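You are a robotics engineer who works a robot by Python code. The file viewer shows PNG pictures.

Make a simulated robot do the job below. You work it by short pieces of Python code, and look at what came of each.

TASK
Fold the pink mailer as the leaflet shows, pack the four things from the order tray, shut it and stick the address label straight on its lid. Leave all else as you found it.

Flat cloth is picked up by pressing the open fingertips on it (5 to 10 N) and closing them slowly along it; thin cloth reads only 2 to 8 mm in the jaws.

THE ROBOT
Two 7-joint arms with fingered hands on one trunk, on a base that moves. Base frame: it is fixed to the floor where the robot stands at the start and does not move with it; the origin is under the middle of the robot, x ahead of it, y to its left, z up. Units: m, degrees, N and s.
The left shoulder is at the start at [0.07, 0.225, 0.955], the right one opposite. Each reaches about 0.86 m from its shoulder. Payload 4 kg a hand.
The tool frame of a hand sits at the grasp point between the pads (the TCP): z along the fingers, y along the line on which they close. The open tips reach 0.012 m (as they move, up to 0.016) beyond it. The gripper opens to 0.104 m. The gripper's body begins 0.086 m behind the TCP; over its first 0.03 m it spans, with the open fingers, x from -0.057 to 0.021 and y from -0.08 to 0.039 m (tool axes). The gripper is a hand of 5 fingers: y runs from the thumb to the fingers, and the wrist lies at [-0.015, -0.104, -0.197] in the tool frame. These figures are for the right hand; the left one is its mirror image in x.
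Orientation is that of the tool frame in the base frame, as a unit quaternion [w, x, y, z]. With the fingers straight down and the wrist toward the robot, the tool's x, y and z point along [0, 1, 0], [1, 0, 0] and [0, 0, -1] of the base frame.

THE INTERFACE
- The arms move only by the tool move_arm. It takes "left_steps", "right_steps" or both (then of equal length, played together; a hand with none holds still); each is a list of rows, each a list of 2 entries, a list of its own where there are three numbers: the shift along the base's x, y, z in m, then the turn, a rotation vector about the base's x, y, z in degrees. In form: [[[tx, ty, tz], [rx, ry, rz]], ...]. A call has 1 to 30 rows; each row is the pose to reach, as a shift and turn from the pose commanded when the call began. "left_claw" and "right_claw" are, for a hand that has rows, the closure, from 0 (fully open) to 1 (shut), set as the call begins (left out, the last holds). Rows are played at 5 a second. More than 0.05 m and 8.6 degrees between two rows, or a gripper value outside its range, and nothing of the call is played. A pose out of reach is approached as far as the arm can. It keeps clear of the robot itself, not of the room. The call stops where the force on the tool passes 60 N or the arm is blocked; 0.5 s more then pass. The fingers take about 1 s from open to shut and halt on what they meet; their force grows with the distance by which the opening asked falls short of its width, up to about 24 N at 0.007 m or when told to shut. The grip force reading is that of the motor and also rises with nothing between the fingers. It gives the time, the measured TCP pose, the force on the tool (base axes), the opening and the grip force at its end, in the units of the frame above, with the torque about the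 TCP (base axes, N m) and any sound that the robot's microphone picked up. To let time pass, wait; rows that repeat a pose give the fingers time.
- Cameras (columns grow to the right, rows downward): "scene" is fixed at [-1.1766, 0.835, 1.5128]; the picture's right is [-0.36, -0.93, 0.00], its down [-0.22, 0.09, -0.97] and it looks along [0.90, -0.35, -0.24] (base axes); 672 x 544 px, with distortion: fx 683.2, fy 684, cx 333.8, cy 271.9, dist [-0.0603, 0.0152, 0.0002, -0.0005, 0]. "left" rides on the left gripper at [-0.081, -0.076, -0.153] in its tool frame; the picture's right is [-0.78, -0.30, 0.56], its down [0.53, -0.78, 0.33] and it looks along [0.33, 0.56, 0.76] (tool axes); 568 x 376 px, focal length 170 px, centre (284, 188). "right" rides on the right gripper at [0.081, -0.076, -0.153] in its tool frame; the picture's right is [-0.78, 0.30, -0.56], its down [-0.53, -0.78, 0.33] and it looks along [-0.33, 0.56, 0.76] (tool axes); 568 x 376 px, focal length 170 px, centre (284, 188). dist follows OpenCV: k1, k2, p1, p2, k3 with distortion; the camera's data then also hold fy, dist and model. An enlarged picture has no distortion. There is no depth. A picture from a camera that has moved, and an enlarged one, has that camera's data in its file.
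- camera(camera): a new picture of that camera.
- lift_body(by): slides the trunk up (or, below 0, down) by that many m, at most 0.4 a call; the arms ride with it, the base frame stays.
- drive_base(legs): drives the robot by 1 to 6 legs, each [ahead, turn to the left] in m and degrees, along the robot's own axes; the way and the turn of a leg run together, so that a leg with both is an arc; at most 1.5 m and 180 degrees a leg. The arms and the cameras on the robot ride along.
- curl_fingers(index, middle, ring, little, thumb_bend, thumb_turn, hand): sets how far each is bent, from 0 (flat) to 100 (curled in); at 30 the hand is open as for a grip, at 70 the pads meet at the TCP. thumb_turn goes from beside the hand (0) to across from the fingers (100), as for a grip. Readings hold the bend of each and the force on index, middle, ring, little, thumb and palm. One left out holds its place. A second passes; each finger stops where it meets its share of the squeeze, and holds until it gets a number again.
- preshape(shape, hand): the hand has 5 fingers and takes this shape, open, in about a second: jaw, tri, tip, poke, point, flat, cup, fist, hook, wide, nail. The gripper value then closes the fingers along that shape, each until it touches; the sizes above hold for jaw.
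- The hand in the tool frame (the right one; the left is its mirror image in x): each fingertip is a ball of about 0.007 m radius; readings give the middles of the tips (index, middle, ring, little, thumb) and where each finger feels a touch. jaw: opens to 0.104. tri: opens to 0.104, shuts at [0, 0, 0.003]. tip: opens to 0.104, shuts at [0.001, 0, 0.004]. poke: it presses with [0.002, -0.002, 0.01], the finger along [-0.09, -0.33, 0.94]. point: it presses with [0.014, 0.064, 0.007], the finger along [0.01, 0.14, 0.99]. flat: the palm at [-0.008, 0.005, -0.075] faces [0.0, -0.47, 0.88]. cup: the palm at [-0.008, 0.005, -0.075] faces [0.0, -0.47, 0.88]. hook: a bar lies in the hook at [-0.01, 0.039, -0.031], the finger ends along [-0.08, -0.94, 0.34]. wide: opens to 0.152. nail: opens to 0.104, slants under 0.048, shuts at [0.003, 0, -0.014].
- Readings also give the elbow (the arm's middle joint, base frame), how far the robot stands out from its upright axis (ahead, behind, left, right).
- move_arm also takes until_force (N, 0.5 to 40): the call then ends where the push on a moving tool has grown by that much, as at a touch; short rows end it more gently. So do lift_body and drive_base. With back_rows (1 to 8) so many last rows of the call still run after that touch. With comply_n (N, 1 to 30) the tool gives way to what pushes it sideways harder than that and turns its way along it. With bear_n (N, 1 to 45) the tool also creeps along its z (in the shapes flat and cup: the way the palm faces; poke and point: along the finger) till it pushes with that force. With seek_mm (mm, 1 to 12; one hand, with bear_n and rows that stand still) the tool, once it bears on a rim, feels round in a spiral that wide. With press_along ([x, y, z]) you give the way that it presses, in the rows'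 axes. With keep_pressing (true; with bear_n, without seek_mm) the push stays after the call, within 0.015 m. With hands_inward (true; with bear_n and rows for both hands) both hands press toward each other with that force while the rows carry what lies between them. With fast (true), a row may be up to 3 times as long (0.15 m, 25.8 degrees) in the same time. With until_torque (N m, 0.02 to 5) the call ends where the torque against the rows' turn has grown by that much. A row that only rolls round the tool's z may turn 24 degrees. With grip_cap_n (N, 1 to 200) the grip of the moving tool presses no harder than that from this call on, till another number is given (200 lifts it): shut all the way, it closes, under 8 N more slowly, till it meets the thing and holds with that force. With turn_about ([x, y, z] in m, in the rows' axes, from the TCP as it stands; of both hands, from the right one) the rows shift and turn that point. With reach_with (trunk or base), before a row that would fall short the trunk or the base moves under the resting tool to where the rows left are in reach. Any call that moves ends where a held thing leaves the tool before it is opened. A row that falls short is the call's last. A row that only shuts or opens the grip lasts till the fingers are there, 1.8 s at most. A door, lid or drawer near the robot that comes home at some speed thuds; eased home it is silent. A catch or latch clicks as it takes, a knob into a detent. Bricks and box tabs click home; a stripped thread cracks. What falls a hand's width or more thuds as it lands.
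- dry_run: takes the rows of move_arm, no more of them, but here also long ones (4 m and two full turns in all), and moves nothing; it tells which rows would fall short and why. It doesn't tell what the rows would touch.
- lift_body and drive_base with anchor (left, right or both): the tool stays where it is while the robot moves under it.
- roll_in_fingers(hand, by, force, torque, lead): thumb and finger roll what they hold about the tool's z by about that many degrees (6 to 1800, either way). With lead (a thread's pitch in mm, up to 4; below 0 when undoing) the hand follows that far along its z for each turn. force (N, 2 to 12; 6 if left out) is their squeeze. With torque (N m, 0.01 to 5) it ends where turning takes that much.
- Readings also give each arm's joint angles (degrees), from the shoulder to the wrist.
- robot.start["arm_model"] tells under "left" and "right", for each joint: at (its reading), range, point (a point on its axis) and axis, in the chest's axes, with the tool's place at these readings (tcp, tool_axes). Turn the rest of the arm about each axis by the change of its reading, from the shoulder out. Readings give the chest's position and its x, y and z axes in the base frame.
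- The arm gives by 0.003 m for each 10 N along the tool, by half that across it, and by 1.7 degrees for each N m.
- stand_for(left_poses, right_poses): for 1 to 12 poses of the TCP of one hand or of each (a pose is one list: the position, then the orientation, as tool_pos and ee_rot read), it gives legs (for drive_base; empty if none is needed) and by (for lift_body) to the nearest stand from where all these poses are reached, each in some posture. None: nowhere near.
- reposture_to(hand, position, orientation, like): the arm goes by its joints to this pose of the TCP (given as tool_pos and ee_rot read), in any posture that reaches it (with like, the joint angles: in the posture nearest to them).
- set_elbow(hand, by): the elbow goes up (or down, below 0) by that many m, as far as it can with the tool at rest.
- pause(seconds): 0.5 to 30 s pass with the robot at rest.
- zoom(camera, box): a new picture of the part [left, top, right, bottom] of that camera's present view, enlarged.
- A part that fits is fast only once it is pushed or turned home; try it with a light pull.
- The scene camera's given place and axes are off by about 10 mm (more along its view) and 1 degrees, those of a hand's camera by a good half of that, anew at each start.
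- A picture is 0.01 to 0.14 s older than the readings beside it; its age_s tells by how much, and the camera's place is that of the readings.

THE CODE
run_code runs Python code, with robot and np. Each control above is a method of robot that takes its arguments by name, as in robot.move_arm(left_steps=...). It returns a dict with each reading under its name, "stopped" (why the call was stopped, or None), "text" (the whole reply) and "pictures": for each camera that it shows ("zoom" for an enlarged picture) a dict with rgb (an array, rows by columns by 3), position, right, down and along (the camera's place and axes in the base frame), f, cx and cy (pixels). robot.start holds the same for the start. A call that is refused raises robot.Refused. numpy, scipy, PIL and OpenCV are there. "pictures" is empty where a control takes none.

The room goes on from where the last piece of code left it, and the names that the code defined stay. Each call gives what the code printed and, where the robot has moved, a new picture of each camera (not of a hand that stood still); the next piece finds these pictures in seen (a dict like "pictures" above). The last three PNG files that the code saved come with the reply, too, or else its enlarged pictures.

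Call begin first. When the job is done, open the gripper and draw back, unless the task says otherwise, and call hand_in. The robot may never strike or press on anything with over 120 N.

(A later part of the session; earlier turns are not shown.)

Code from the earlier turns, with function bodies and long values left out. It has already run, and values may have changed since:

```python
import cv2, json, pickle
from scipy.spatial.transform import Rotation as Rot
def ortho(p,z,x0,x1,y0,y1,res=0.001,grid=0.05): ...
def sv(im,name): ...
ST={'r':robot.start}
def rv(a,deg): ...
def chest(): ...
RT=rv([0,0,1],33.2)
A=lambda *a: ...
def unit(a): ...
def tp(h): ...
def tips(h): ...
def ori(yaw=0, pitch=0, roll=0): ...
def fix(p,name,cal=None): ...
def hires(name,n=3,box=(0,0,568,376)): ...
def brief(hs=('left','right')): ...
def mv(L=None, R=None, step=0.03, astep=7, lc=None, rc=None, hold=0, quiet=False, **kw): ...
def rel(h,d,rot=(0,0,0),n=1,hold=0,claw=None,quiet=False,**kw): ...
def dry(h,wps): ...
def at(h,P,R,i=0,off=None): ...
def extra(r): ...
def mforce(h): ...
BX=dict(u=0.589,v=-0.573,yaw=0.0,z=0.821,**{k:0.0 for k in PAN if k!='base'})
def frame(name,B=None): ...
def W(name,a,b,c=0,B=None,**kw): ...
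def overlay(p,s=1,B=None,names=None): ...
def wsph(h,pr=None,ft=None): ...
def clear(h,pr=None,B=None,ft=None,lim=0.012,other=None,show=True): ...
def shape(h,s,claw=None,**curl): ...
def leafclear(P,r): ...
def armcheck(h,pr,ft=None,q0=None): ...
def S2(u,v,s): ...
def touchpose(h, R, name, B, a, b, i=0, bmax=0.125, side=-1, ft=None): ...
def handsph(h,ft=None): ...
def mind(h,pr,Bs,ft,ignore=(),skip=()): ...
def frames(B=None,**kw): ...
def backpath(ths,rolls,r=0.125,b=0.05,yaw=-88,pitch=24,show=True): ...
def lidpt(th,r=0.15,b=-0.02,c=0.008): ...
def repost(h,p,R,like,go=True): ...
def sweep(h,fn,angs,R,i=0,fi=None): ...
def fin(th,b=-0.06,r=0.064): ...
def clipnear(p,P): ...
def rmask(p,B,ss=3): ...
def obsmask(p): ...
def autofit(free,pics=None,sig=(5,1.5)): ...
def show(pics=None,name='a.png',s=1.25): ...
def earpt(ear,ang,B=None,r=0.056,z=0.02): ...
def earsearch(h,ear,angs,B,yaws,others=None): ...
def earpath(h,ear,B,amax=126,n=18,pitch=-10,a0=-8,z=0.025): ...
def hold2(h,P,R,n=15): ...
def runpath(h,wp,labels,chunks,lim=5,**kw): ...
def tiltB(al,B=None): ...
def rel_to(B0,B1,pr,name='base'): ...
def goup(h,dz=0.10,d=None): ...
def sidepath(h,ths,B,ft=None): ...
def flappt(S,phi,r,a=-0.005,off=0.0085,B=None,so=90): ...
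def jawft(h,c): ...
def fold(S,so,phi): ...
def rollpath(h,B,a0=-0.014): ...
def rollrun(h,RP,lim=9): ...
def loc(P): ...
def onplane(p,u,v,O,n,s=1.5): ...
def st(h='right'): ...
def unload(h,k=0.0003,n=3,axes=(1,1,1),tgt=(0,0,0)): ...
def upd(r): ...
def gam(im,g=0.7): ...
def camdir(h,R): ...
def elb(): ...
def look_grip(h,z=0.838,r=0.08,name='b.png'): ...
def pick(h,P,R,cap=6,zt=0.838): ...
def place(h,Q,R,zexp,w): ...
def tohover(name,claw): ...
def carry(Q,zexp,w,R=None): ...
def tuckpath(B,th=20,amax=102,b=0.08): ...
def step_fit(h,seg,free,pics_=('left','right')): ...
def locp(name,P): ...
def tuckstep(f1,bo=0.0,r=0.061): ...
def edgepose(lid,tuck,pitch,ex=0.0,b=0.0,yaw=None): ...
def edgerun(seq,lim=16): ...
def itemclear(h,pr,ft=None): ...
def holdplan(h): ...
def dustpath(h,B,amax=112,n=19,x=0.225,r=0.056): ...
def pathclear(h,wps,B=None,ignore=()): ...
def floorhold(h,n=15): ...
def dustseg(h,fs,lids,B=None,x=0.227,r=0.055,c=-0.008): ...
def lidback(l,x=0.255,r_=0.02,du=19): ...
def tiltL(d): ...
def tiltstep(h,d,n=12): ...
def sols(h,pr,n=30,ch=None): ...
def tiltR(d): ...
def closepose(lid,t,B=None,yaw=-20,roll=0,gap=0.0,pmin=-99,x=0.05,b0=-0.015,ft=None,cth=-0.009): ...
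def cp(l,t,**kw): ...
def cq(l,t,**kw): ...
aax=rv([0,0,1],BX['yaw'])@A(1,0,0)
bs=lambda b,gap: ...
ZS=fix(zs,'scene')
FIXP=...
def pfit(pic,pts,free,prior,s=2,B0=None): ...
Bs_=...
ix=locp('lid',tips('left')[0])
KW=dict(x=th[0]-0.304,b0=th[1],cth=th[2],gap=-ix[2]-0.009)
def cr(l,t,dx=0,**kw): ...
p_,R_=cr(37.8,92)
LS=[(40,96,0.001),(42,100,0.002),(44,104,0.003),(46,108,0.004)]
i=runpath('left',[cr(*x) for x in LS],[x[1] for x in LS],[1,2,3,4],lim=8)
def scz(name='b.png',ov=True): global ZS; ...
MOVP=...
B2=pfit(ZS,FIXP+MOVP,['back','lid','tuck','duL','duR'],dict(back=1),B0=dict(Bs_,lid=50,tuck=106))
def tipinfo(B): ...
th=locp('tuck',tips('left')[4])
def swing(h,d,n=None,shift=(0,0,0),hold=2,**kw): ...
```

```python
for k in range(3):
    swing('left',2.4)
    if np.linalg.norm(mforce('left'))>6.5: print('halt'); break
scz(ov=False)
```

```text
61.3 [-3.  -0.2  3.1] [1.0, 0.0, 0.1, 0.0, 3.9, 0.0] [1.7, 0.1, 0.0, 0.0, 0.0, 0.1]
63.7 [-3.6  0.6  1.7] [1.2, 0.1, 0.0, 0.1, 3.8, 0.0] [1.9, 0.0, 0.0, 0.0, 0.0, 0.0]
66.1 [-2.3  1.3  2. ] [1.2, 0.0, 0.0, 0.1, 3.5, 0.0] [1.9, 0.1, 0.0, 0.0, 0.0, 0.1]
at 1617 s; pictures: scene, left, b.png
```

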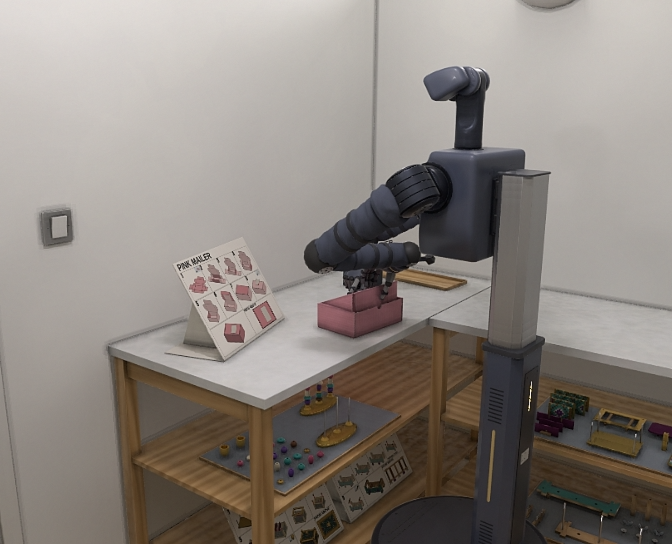

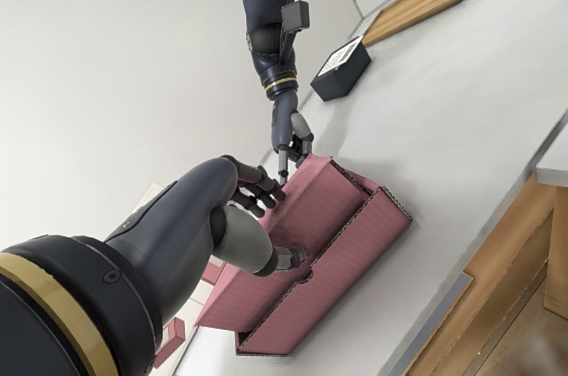

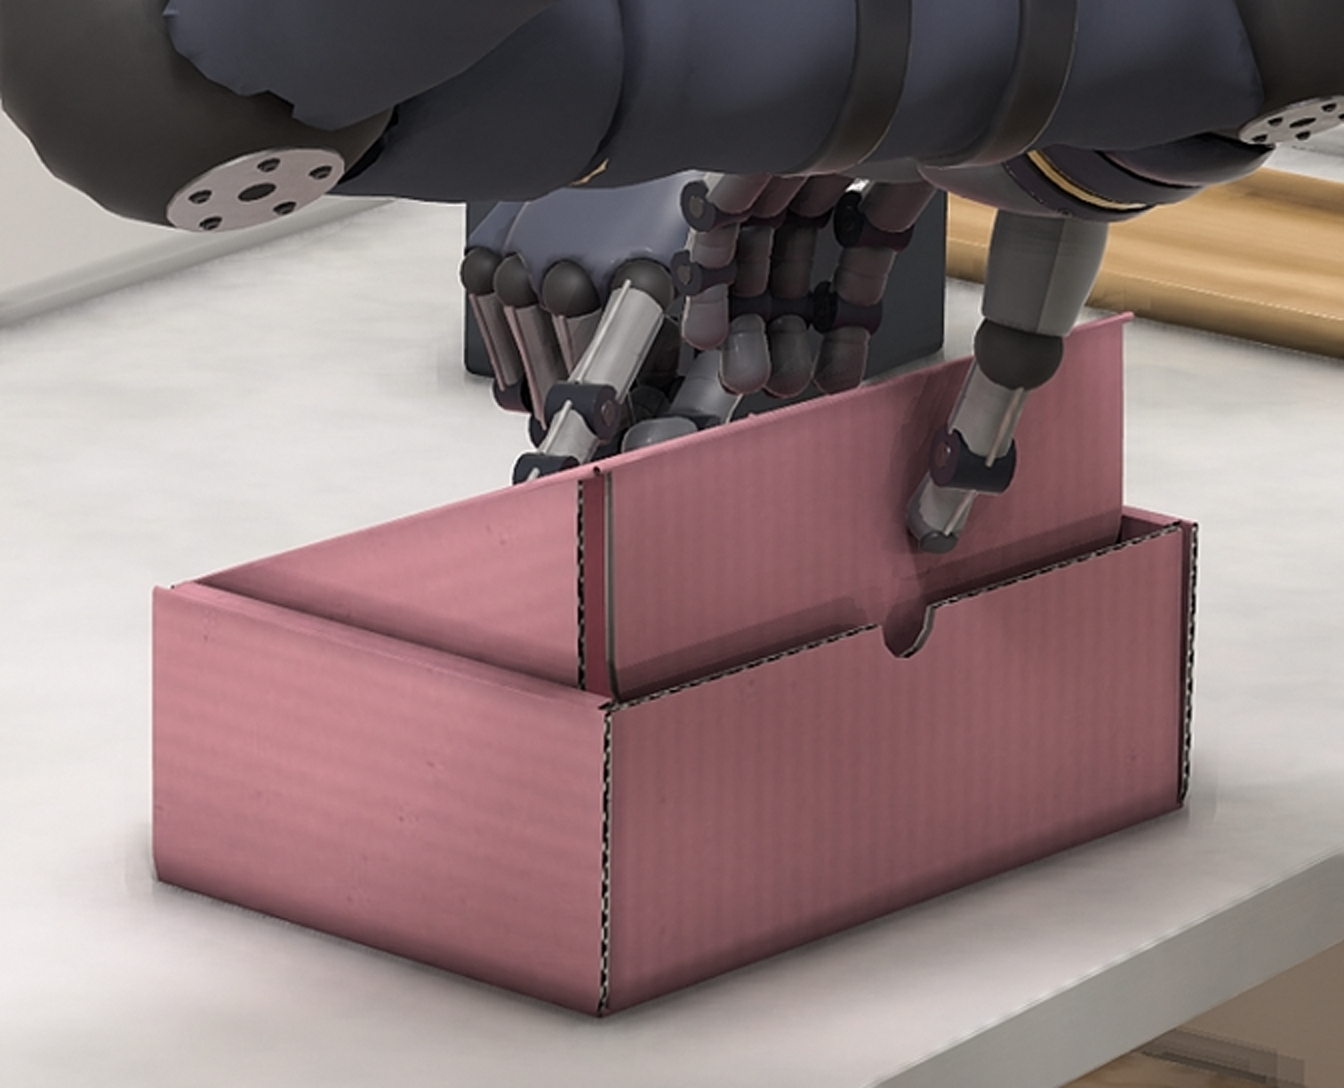

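```python
swing('left',2.5)
r=upd(robot.curl_fingers(hand='left',thumb_bend=32)); print(r['left_finger forces'],np.array(r['left_fingertips']).round(4).tolist(), r['right_finger forces'])
print([np.round(locp('base',t),4) for t in tips('left')[[0,4]]])
scz(ov=False)
```

```text
68.6 [-2.4  0.1  1.8] [1.3, 0.0, 0.1, 0.1, 2.8, 0.0] [1.9, 0.0, 0.0, 0.0, 0.0, 0.0]
[0.1, 0.0, 0.0, 0.0, 0.0, 0.0] [[-0.0064, 0.031, 0.0033], [0.0108, 0.0302, 0.0038], [0.0272, 0.0252, 0.0008], [0.0432, 0.0279, -0.0129], [0.0044, -0.0602, 0.0009]] [0.5, 0.1, 0.0, 0.0, 0.1, 0.0]
[array([-0.0157, -0.044 ,  0.1196]), array([-0.0916, -0.0029,  0.088 ])]
at 1619 s; pictures: scene, left, b.png
```

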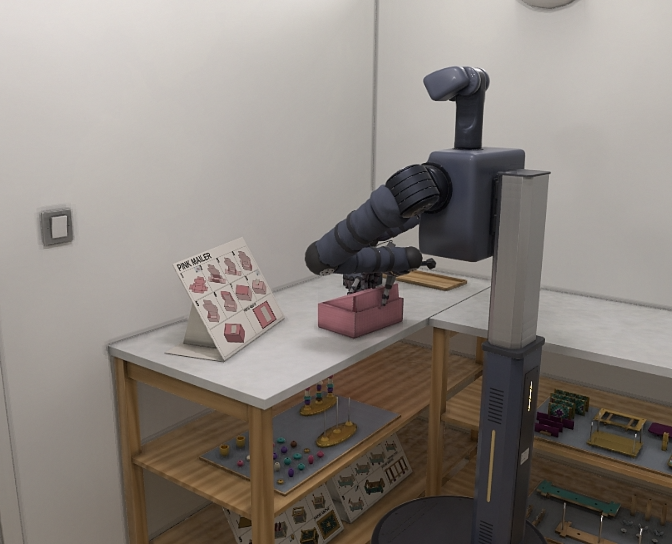

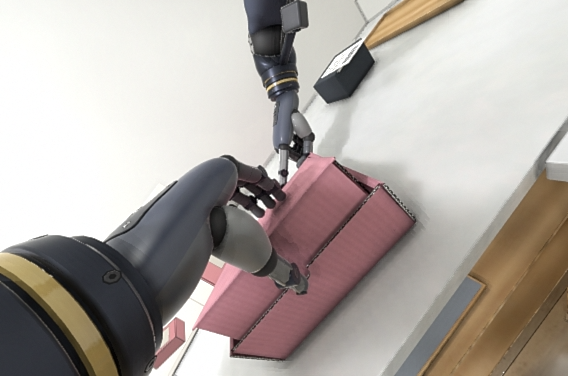

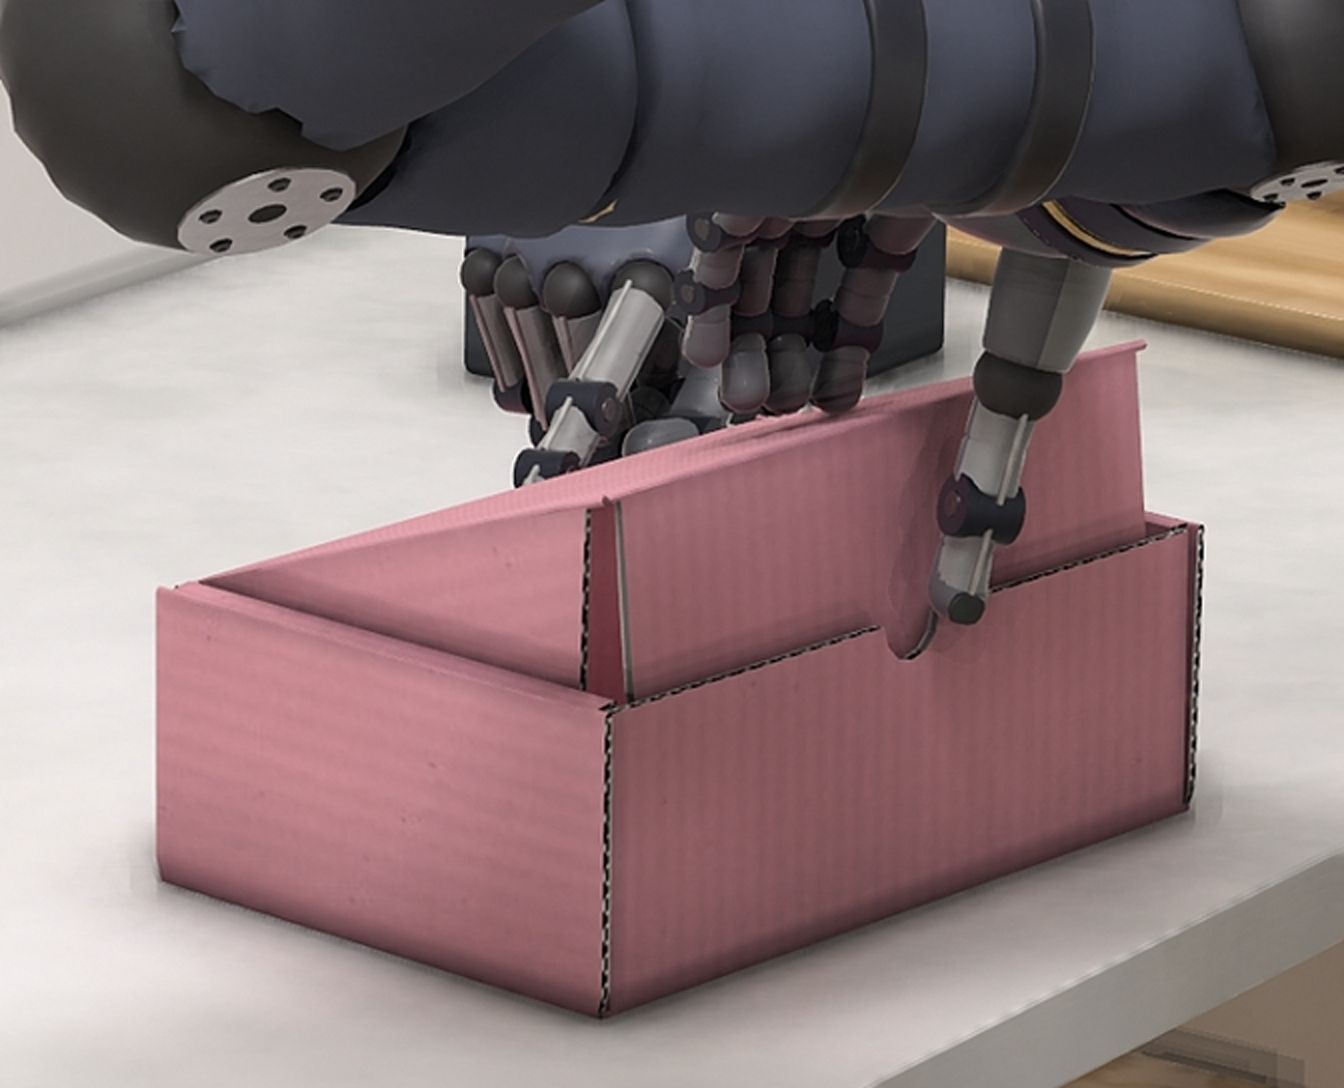

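```python
rel('right',aax*0.012,n=3,hold=1,quiet=True)
ftn=np.array(ST['r']['left_fingertips']); Rp=rv([0,0,1],BX['yaw'])@rv([0,1,0],-16)@ori(-20,0,0)
def lidp(l,s=0.118,c=-0.008): return at('left',W('lid',0.155+s,-0.035,c,lid=l),Rp,off=ftn[0])
pL,RL=tp('left')
ap=[(pL+A(-0.004,0,0.008),RL),lidp(68.6,c=-0.014)]
pathclear('left',ap)
for l in (69,80,90): clear('left',lidp(l),dict(BX,lid=l,tuck=np.interp(l,[69,90],[103,90])),ftn)
r=dry('left',ap+[lidp(l) for l in (69,80,90)])
if 'every row' in r['text']:
    mv(L=ap,step=0.005,astep=4,hold=1,quiet=True)
    ls=[70,73,76,79,82,85]
    runpath('left',[lidp(l) for l in ls],ls,[2,4,6],lim=7); BX.update(lid=85,tuck=92); scz(ov=False)
```

```text
l path clearance 0.006 ('lid', 'index_tip') at 2 / 3 leaf 0.298
l lid/index_tip:0 lid/middle_tip:3 lid/ring_tip:6
l lid/index_tip:0 lid/middle_tip:2 lid/ring_tip:5
l lid/index_tip:0 lid/middle_tip:1 lid/ring_tip:4
every row is in reach
left fingertips at the last pose, as now bent (base frame): [[0.736, -0.062, 0.904], [0.733, -0.046, 0.905], [0.726, -0.031, 0.909], [0.723, -0.016, 0.923], [0.649, -0.061, 0.883]]
73 [ 0.9 -0.6  1.3] [1.6, 0.1, 0.1, 0.0, 0.1, 0.1] other [ 0.1 -0.6  0.5]
79 [ 0.1 -0.7  3.3] [3.4, 0.1, 0.1, 0.1, 0.0, 0.0] other [-0.   0.1  0.3]
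85 [ 0.6 -0.4  2.1] [2.3, 0.3, 0.1, 0.0, 0.0, 0.0] other [0.  0.2 0.6]
at 1625 s; pictures: scene, right, left, b.png
```

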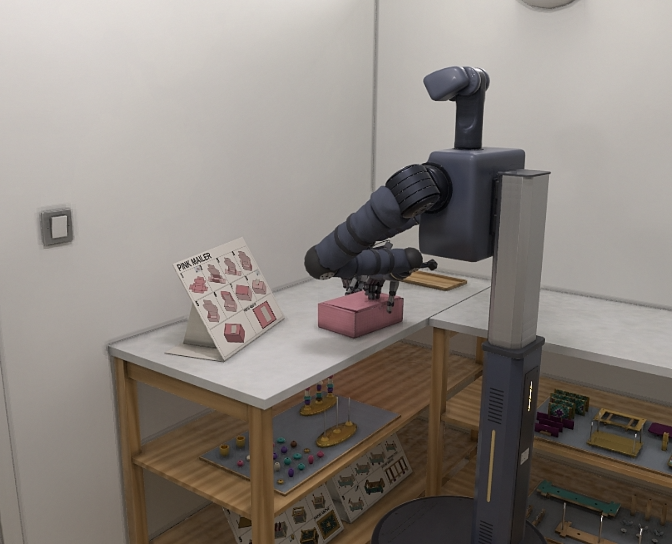

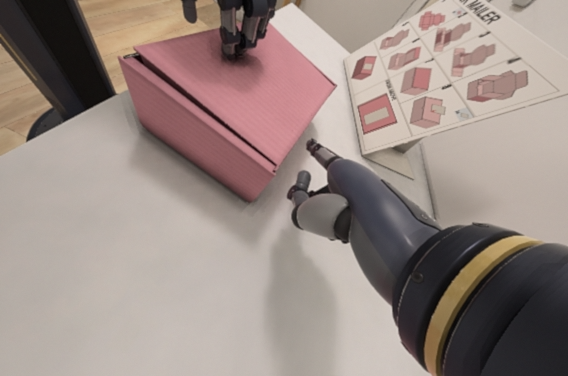

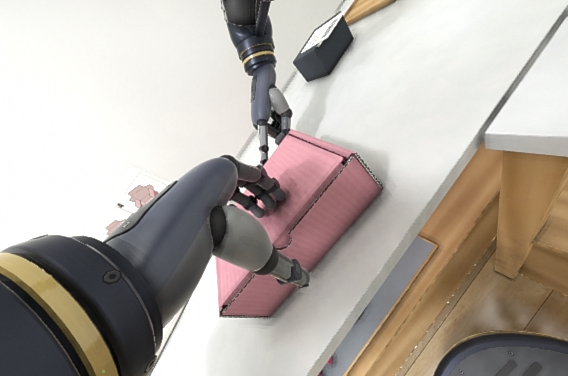

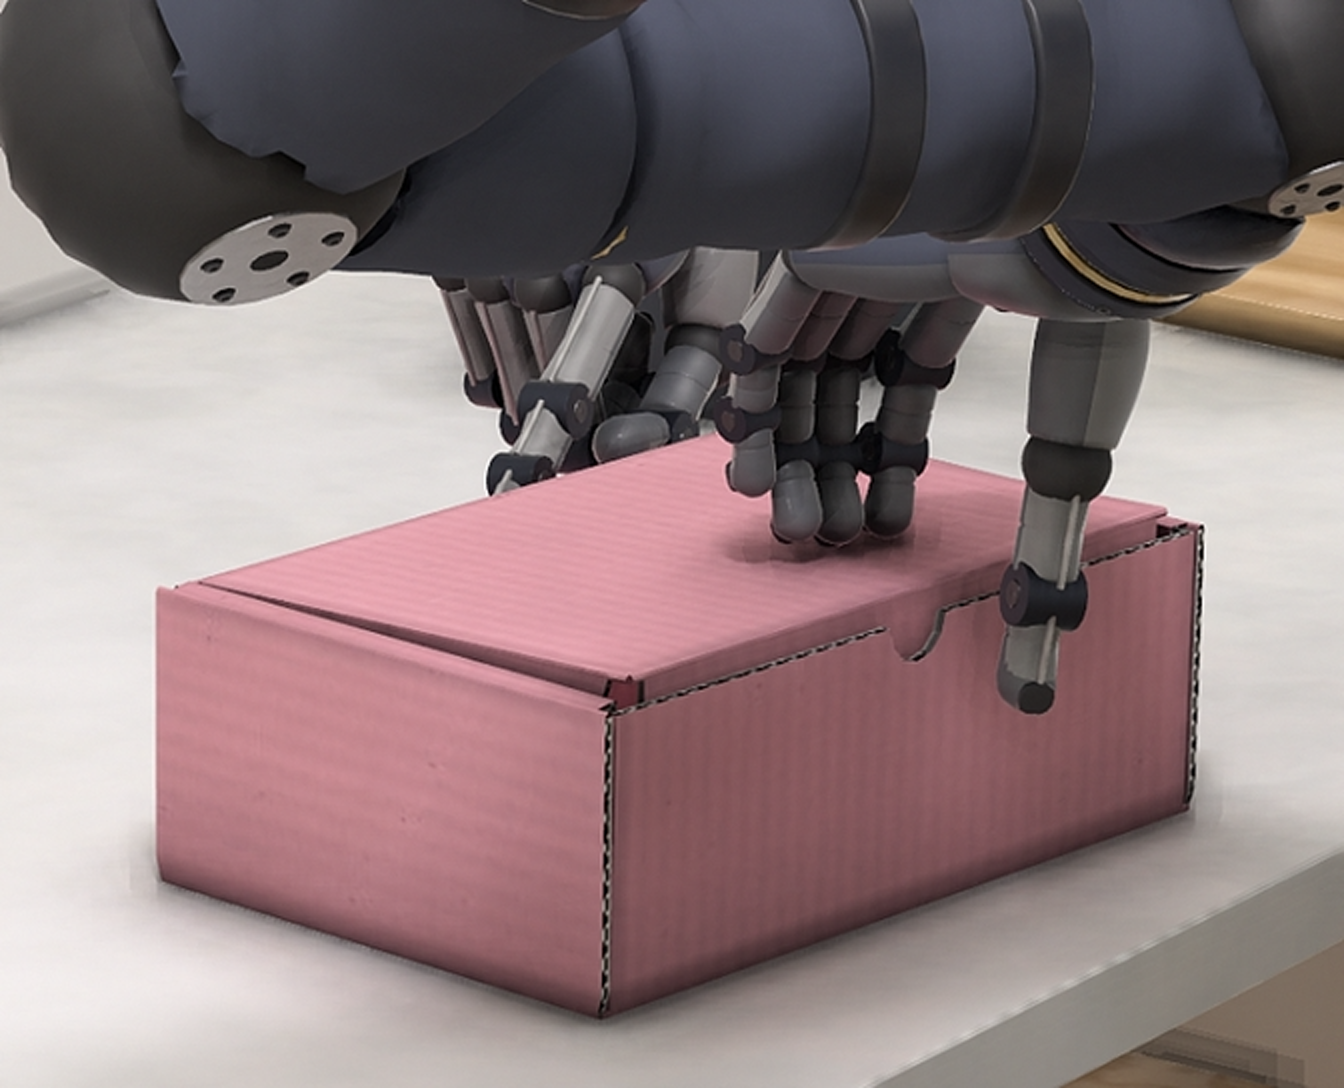

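```python
for k in range(8):
    r=rel('left',[0,0,-0.0015],hold=2,quiet=True); F=mforce('left'); print(k,np.round(F,1),r['left_finger forces'],np.round(locp('base',tips('left')[0]),4))
    if F[2]>6: break
scz(ov=False)
```

```text
0 [1.1 0.5 2. ] [2.0, 0.1, 0.0, 0.0, 0.0, 0.0] [-0.0414 -0.034   0.0903]
1 [0.9 0.2 2.6] [1.9, 0.1, 0.1, 0.0, 0.0, 0.0] [-0.0449 -0.0351  0.0898]
2 [ 0.3 -0.4  2.7] [2.7, 0.0, 0.0, 0.1, 0.0, 0.1] [-0.0447 -0.0352  0.0896]
3 [-0.4 -0.6  1.2] [1.6, 0.1, 0.0, 0.0, 0.0, 0.0] [-0.0423 -0.0336  0.0866]
4 [ 0.6 -0.6  1.7] [1.6, 0.1, 0.0, 0.0, 0.0, 0.0] [-0.0433 -0.0346  0.0864]
5 [0.1 0.  2.1] [2.2, 0.0, 0.1, 0.1, 0.0, 0.1] [-0.0424 -0.034   0.0848]
6 [0.2 0.7 4.6] [4.3, 0.1, 0.0, 0.1, 0.0, 0.1] [-0.0421 -0.0337  0.0854]
7 [-0.3  1.5  7.4] [7.1, 0.9, 0.0, 0.0, 0.0, 0.0] [-0.0438 -0.0329  0.0845]
at 1631 s; pictures: scene, left, b.png
```

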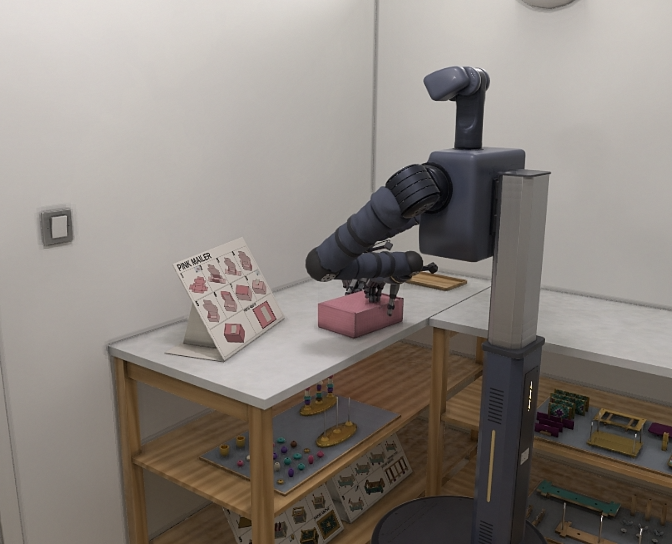

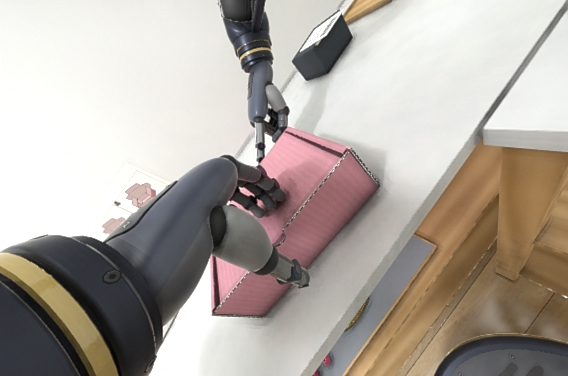

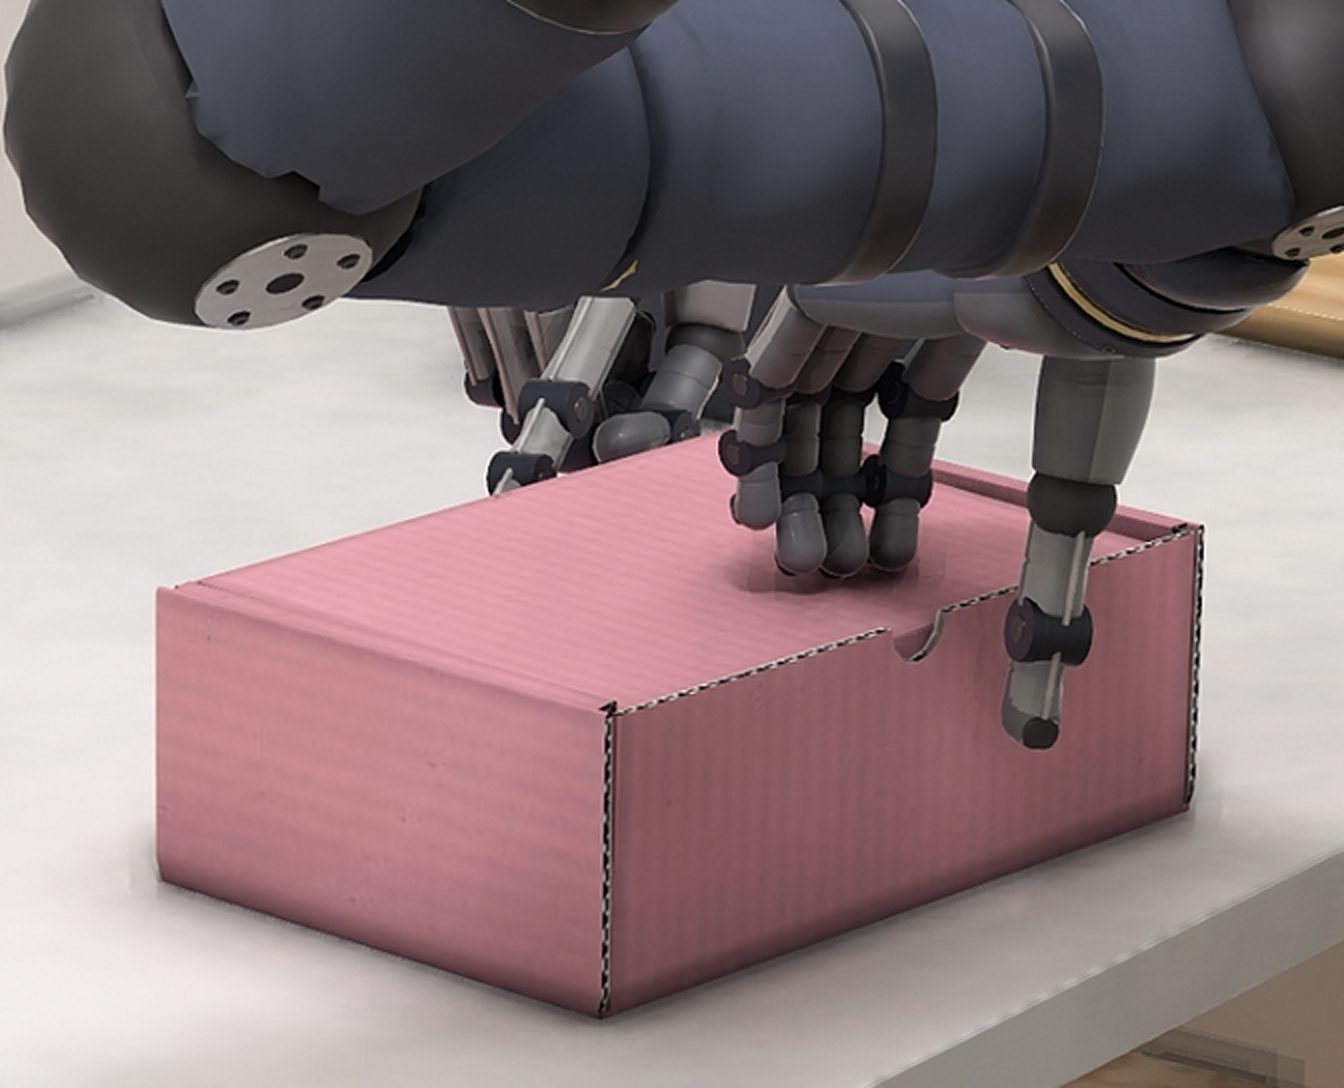

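```python
upd(robot.pause(seconds=4))
goup('left',0.012); goup('left',d=A(-0.005,0,0.05))
BX.update(lid=89,tuck=90,duL=88,duR=88,back=91.5,front=88.5)
pL,RL=tp('left'); mv(L=[(A(0.56,-0.27,1.0),ori(-45,12,0))],step=0.015,hold=1)
upd(robot.pause(seconds=5))
scz()
```

```text
L p [ 0.5606 -0.2723  1.0011] z [ 0.15 -0.15 -0.98] y [ 0.69 -0.69  0.21] F [ 0.4 -0.3  0.4] ff [0.0, 0.0, 0.1, 0.0, 0.0, 0.0] w 0.0737 q [  69   52 -104  140   11  -55   70]
at 1645 s; pictures: scene, left, b.png, c.png
```

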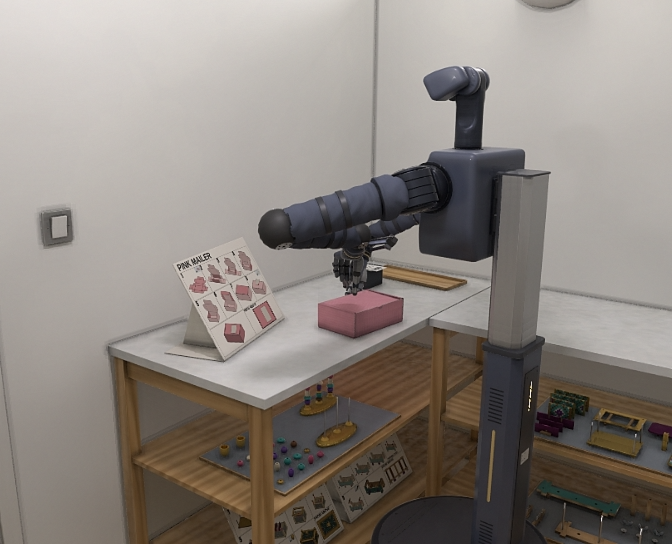

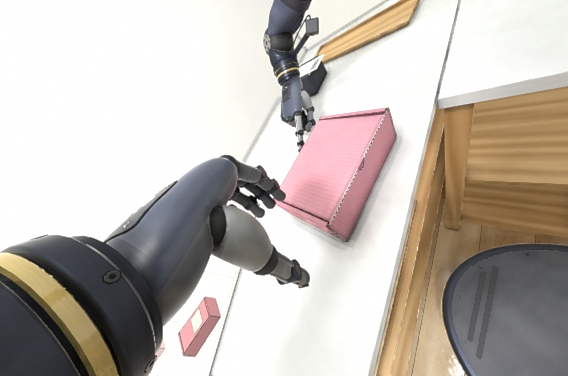

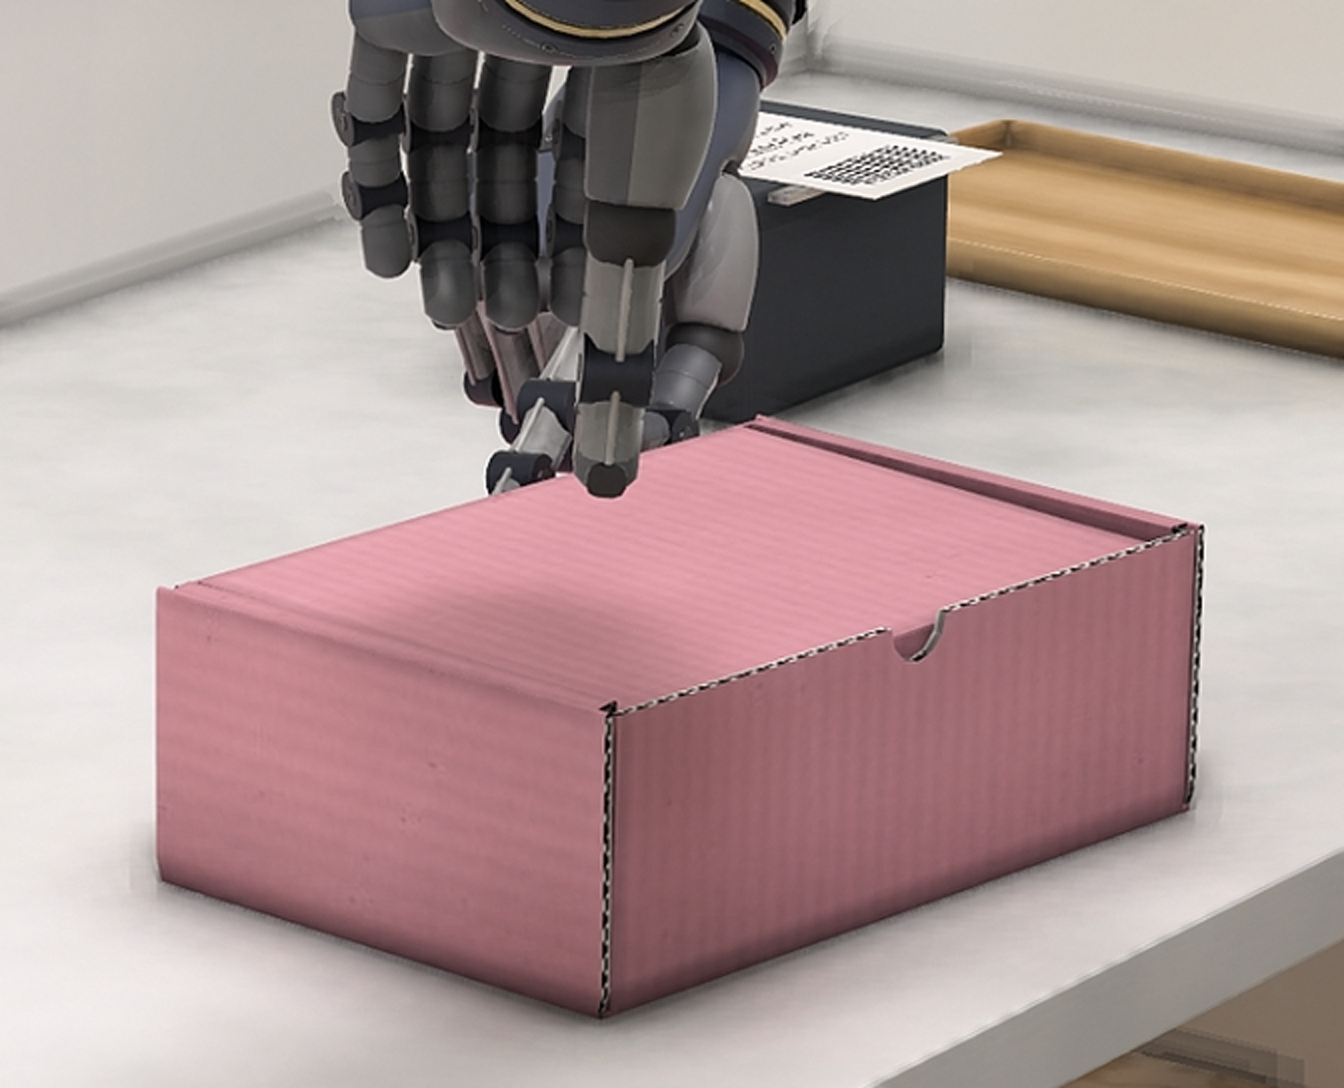

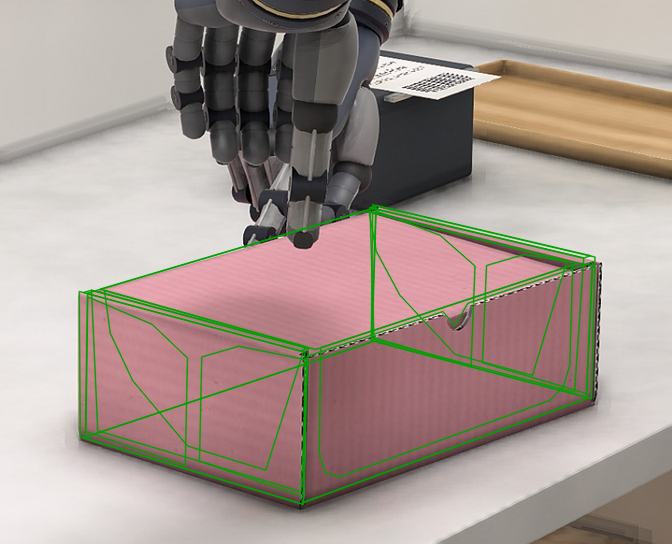

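```python
pR,RR=tp('right')
out=[(pR+A(0.004,-0.06,0.04),RR),(A(0.70,-0.70,0.96),ori(70,10,0)),(A(0.72,-0.84,0.99),ori(15,25,0))]
pathclear('right',out); r=dry('right',out)
mv(R=out,step=0.015,astep=6,hold=2); elb()
T20=hires('right',3,(130,0,510,250)); sv(T20['rgb'],'a.png')
sv(ortho(T20,0.894,0.79,0.96,-0.92,-0.76,0.0002,0.01),'b.png')
```

```text
r path clearance 0.0114 ('back', 'index_tip') at 0 / 29 leaf 0.215
every row is in reach
right fingertips at the last pose, as now bent (base frame): [[1.107, -0.244, 1.057], [1.05, -0.338, 1.038], [1.059, -0.353, 1.043], [1.067, -0.362, 1.046], [1.066, -0.288, 1.038]]
R p [ 0.722  -0.8424  0.9904] z [ 0.41  0.11 -0.91] y [0.88 0.23 0.42] F [0.2 0.3 0.6] ff [0.0, 0.0, 0.0, 0.2, 0.0, 0.0] w 0.0482 q [ 35  78 -58  79 156 -19 -81]
elbows [array([0.486, 0.143, 1.228]), array([ 0.272, -0.86 ,  1.249])] chest z 1.3129
at 1650 s; pictures: scene, right, a.png, b.png
```

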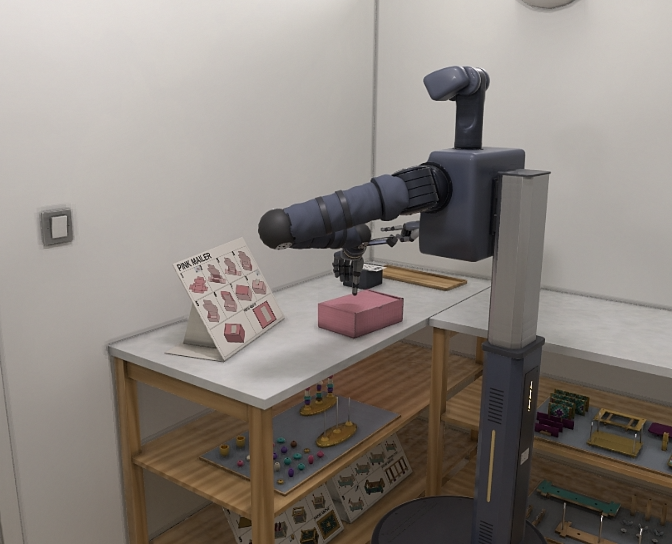

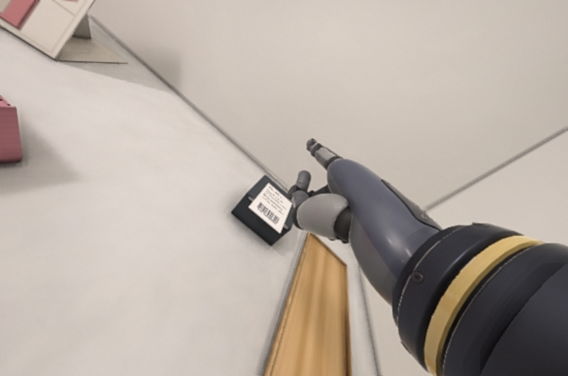

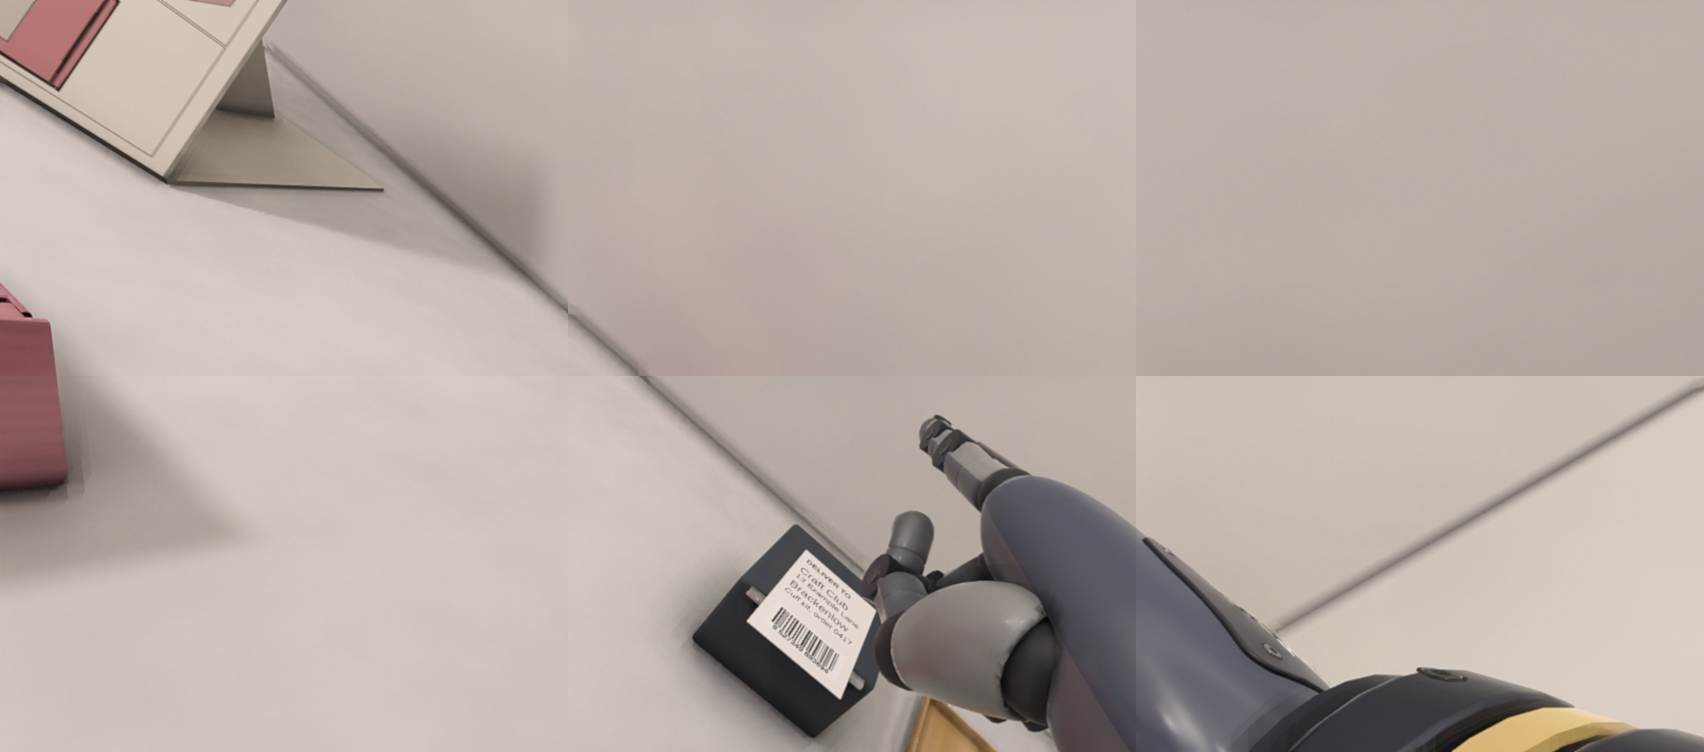

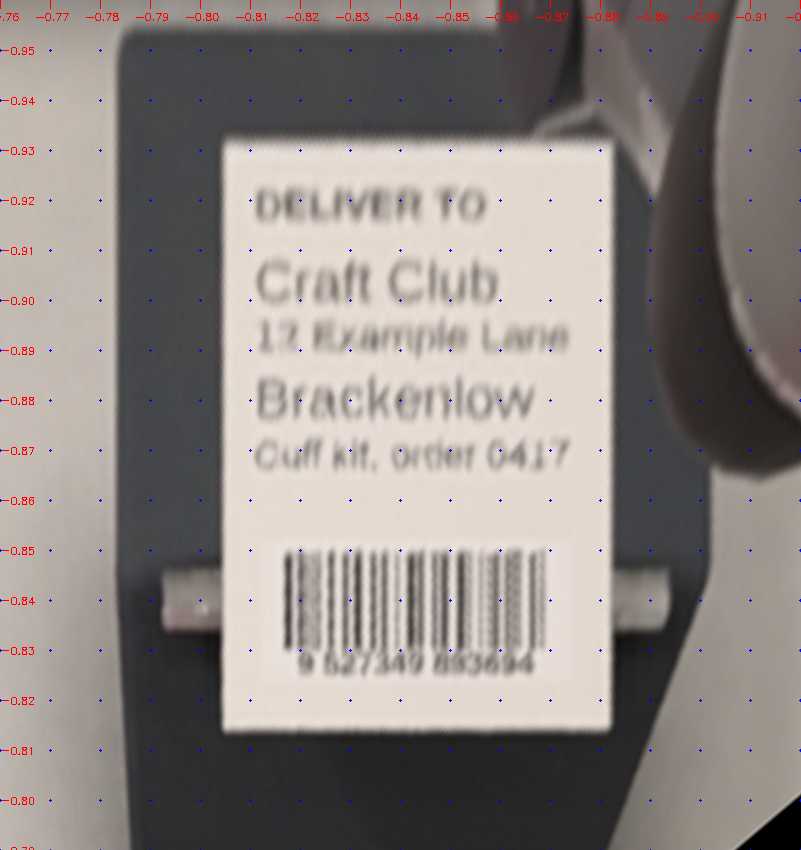

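```python
def palmup(yaw,tilt): return rv([0,0,1],yaw)@rv([0,1,0],tilt)@np.array([[0,-1,0],[0,0,-1],[1,0,0]],float).T
print(np.linalg.det(palmup(0,0)))
Ppick=A(0.822,-0.843,0.896); Pplace=W('base',-0.047,-0.02,0.115)
c0,C0=chest()
for dz in (0,-0.1):
  ch=(c0+A(0,0,dz),C0)
  for nm,pr in (('up pick',(Ppick,palmup(0,0))),('up pick10',(Ppick,palmup(0,10))),('up place',(Pplace,palmup(-7.5,20))),('dn pick',(Ppick,ori(0,62,0))),('dn place',(Pplace,ori(-7.5,70,0)))):
    ss=sols('right',pr,24,ch=ch); print(dz,nm,len(ss)); 
    for m,q,el in ss[:3]: print('    ',round(m),np.round(q).astype(int),np.round(el,2))
```

```text
1.0
0 up pick 18
     57 [ 52  56 -89  59 -41   0 -51] [ 0.38 -0.81  1.19]
     57 [  52   56  -88   59   10    0 -103] [ 0.38 -0.81  1.19]
     57 [ 39  54 -65  59 -98   8  -8] [ 0.36 -0.8   1.16]
0 up pick10 18
     47 [  30   47  -33   60 -117   34  -11] [ 0.35 -0.78  1.12]
     46 [  29   46  -30   60 -118   35  -12] [ 0.35 -0.77  1.11]
     37 [  25   38  -13   60 -127   42  -20] [ 0.35 -0.75  1.08]
0 up place 11
     16 [ 44  33 -93 128  10 -96 -84] [ 0.43 -0.72  1.11]
     16 [ -12    4  -35  128  -23  -88 -147] [ 0.18 -0.55  0.99]
     11 [-21 -12 -25 128 151  79  15] [ 0.14 -0.45  1.01]
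0 dn pick 16
     17 [  36   35  -49   19 -145  -55 -152] [ 0.4  -0.72  1.09]
     17 [ 34  33 -38  19  24  54  30] [ 0.4  -0.72  1.09]
     17 [ 42  37 -87  19  72  59  24] [ 0.41 -0.73  1.11]
0 dn place 8
     34 [-25  11 -33 100  46  51 -51] [ 0.11 -0.58  1.01]
     19 [ 18  32 -93 100 -88 -96 111] [ 0.32 -0.7   1.04]
     16 [ 21  32 -97 100  94  99 -69] [ 0.33 -0.7   1.04]
-0.1 up pick 20
     41 [  21   49  -17   76 -123   37   -7] [ 0.32 -0.79  1.02]
     40 [  63   67  -90   76 -124   11   32] [ 0.35 -0.84  1.14]
     39 [  74   66 -108   76   42   -7 -126] [ 0.36 -0.84  1.17]
-0.1 up pick10 15
     46 [  74   65 -101   75 -101   22   15] [ 0.37 -0.84  1.17]
     43 [  77   65 -104   75 -101   21   16] [ 0.37 -0.84  1.17]
     28 [ 31  16  29  75  23 -74 144] [ 0.41 -0.65  0.95]
-0.1 up place 8
     5 [ 104   16 -130  139 -135   79  138] [ 0.55 -0.63  1.28]
     5 [  67   31  -97  139   32 -104  -73] [ 0.5  -0.71  1.1 ]
     3 [  48   31  -80  139 -159  112   91] [ 0.45 -0.7   1.02]
-0.1 dn pick 12
     57 [ 26  52 -40  59  49  34  14] [ 0.32 -0.8   1.03]
     57 [ 22  49 -31  59  37  31  20] [ 0.32 -0.79  1.01]
     57 [ 17  41 -10  59   3  28  39] [ 0.32 -0.76  0.98]
-0.1 dn place 7
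     23 [ -34    2  -25  121 -139  -31  122] [ 0.07 -0.53  0.93]
     23 [  3  35 -71 121 -94 -78  95] [ 0.25 -0.71  0.93]
     23 [ 19  37 -89 121  93  92 -85] [ 0.31 -0.73  0.95]
at 1650 s; pictures: none, as the robot has not moved
```

```python
shape('right','tri',claw=0.68); print(np.array(ST['r']['right_fingertips']).round(4).tolist(), ST['r']['right_finger forces'])
pR,RR=tp('right'); ax=unit(RR@A(0.015,0.104,0.197))
Ph=A(0.745,-0.835,0.975)
roll=[(pR+(Ph-pR)*k/180,rv(ax,k)@RR) for k in (45,90,135)]+[(Ph,palmup(0,5))]
for p in roll: 
    S_,N=wsph('right',p); print(np.round(p[1][:,2],2),'low %.3f'%(S_[:,2]-S_[:,3]).min(),'maxu %.3f'%(S_[:,0]+S_[:,3]).max())
r=dry('right',roll)
if 'every row' in r['text']:
    mv(R=roll,step=0.02,astep=7,hold=2); elb()
    T21=hires('right',3,(130,60,510,376)); sv(T21['rgb'],'a.png')
    sv(ortho(T21,0.894,0.79,0.96,-0.92,-0.76,0.0002,0.01),'b.png')
```

```text
[[0.0088, 0.0237, 0.0046], [-0.0088, 0.0233, 0.0047], [-0.0256, -0.0064, -0.0552], [-0.0357, -0.0079, -0.0616], [0.0003, -0.0246, 0.004]] [0.0, 0.0, 0.0, 0.0, 0.0, 0.0]
[ 0.35  0.46 -0.81] low 0.972 maxu 0.764
[ 0.48  0.68 -0.56] low 0.958 maxu 0.763
[ 0.71  0.64 -0.29] low 0.941 maxu 0.759
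[ 1.    0.   -0.09] low 0.928 maxu 0.759
every row is in reach
right fingertips at the last pose, as now bent (base frame): [[1.086, -0.297, 0.95], [1.076, -0.282, 0.951], [1.02, -0.3, 0.987], [1.008, -0.295, 0.988], [1.083, -0.288, 0.998]]
R p [ 0.7435 -0.8331  0.9741] z [ 1.    0.01 -0.09] y [-0.09  0.   -1.  ] F [-0.3  1.2  0.2] ff [0.1, 0.0, 0.1, 0.0, 0.0, 0.0] w 0.0338 q [ 101   69 -148   91  162   10  122]
elbows [array([0.487, 0.145, 1.23 ]), array([ 0.344, -0.849,  1.321])] chest z 1.3126
at 1662 s; pictures: scene, right, a.png, b.png
```

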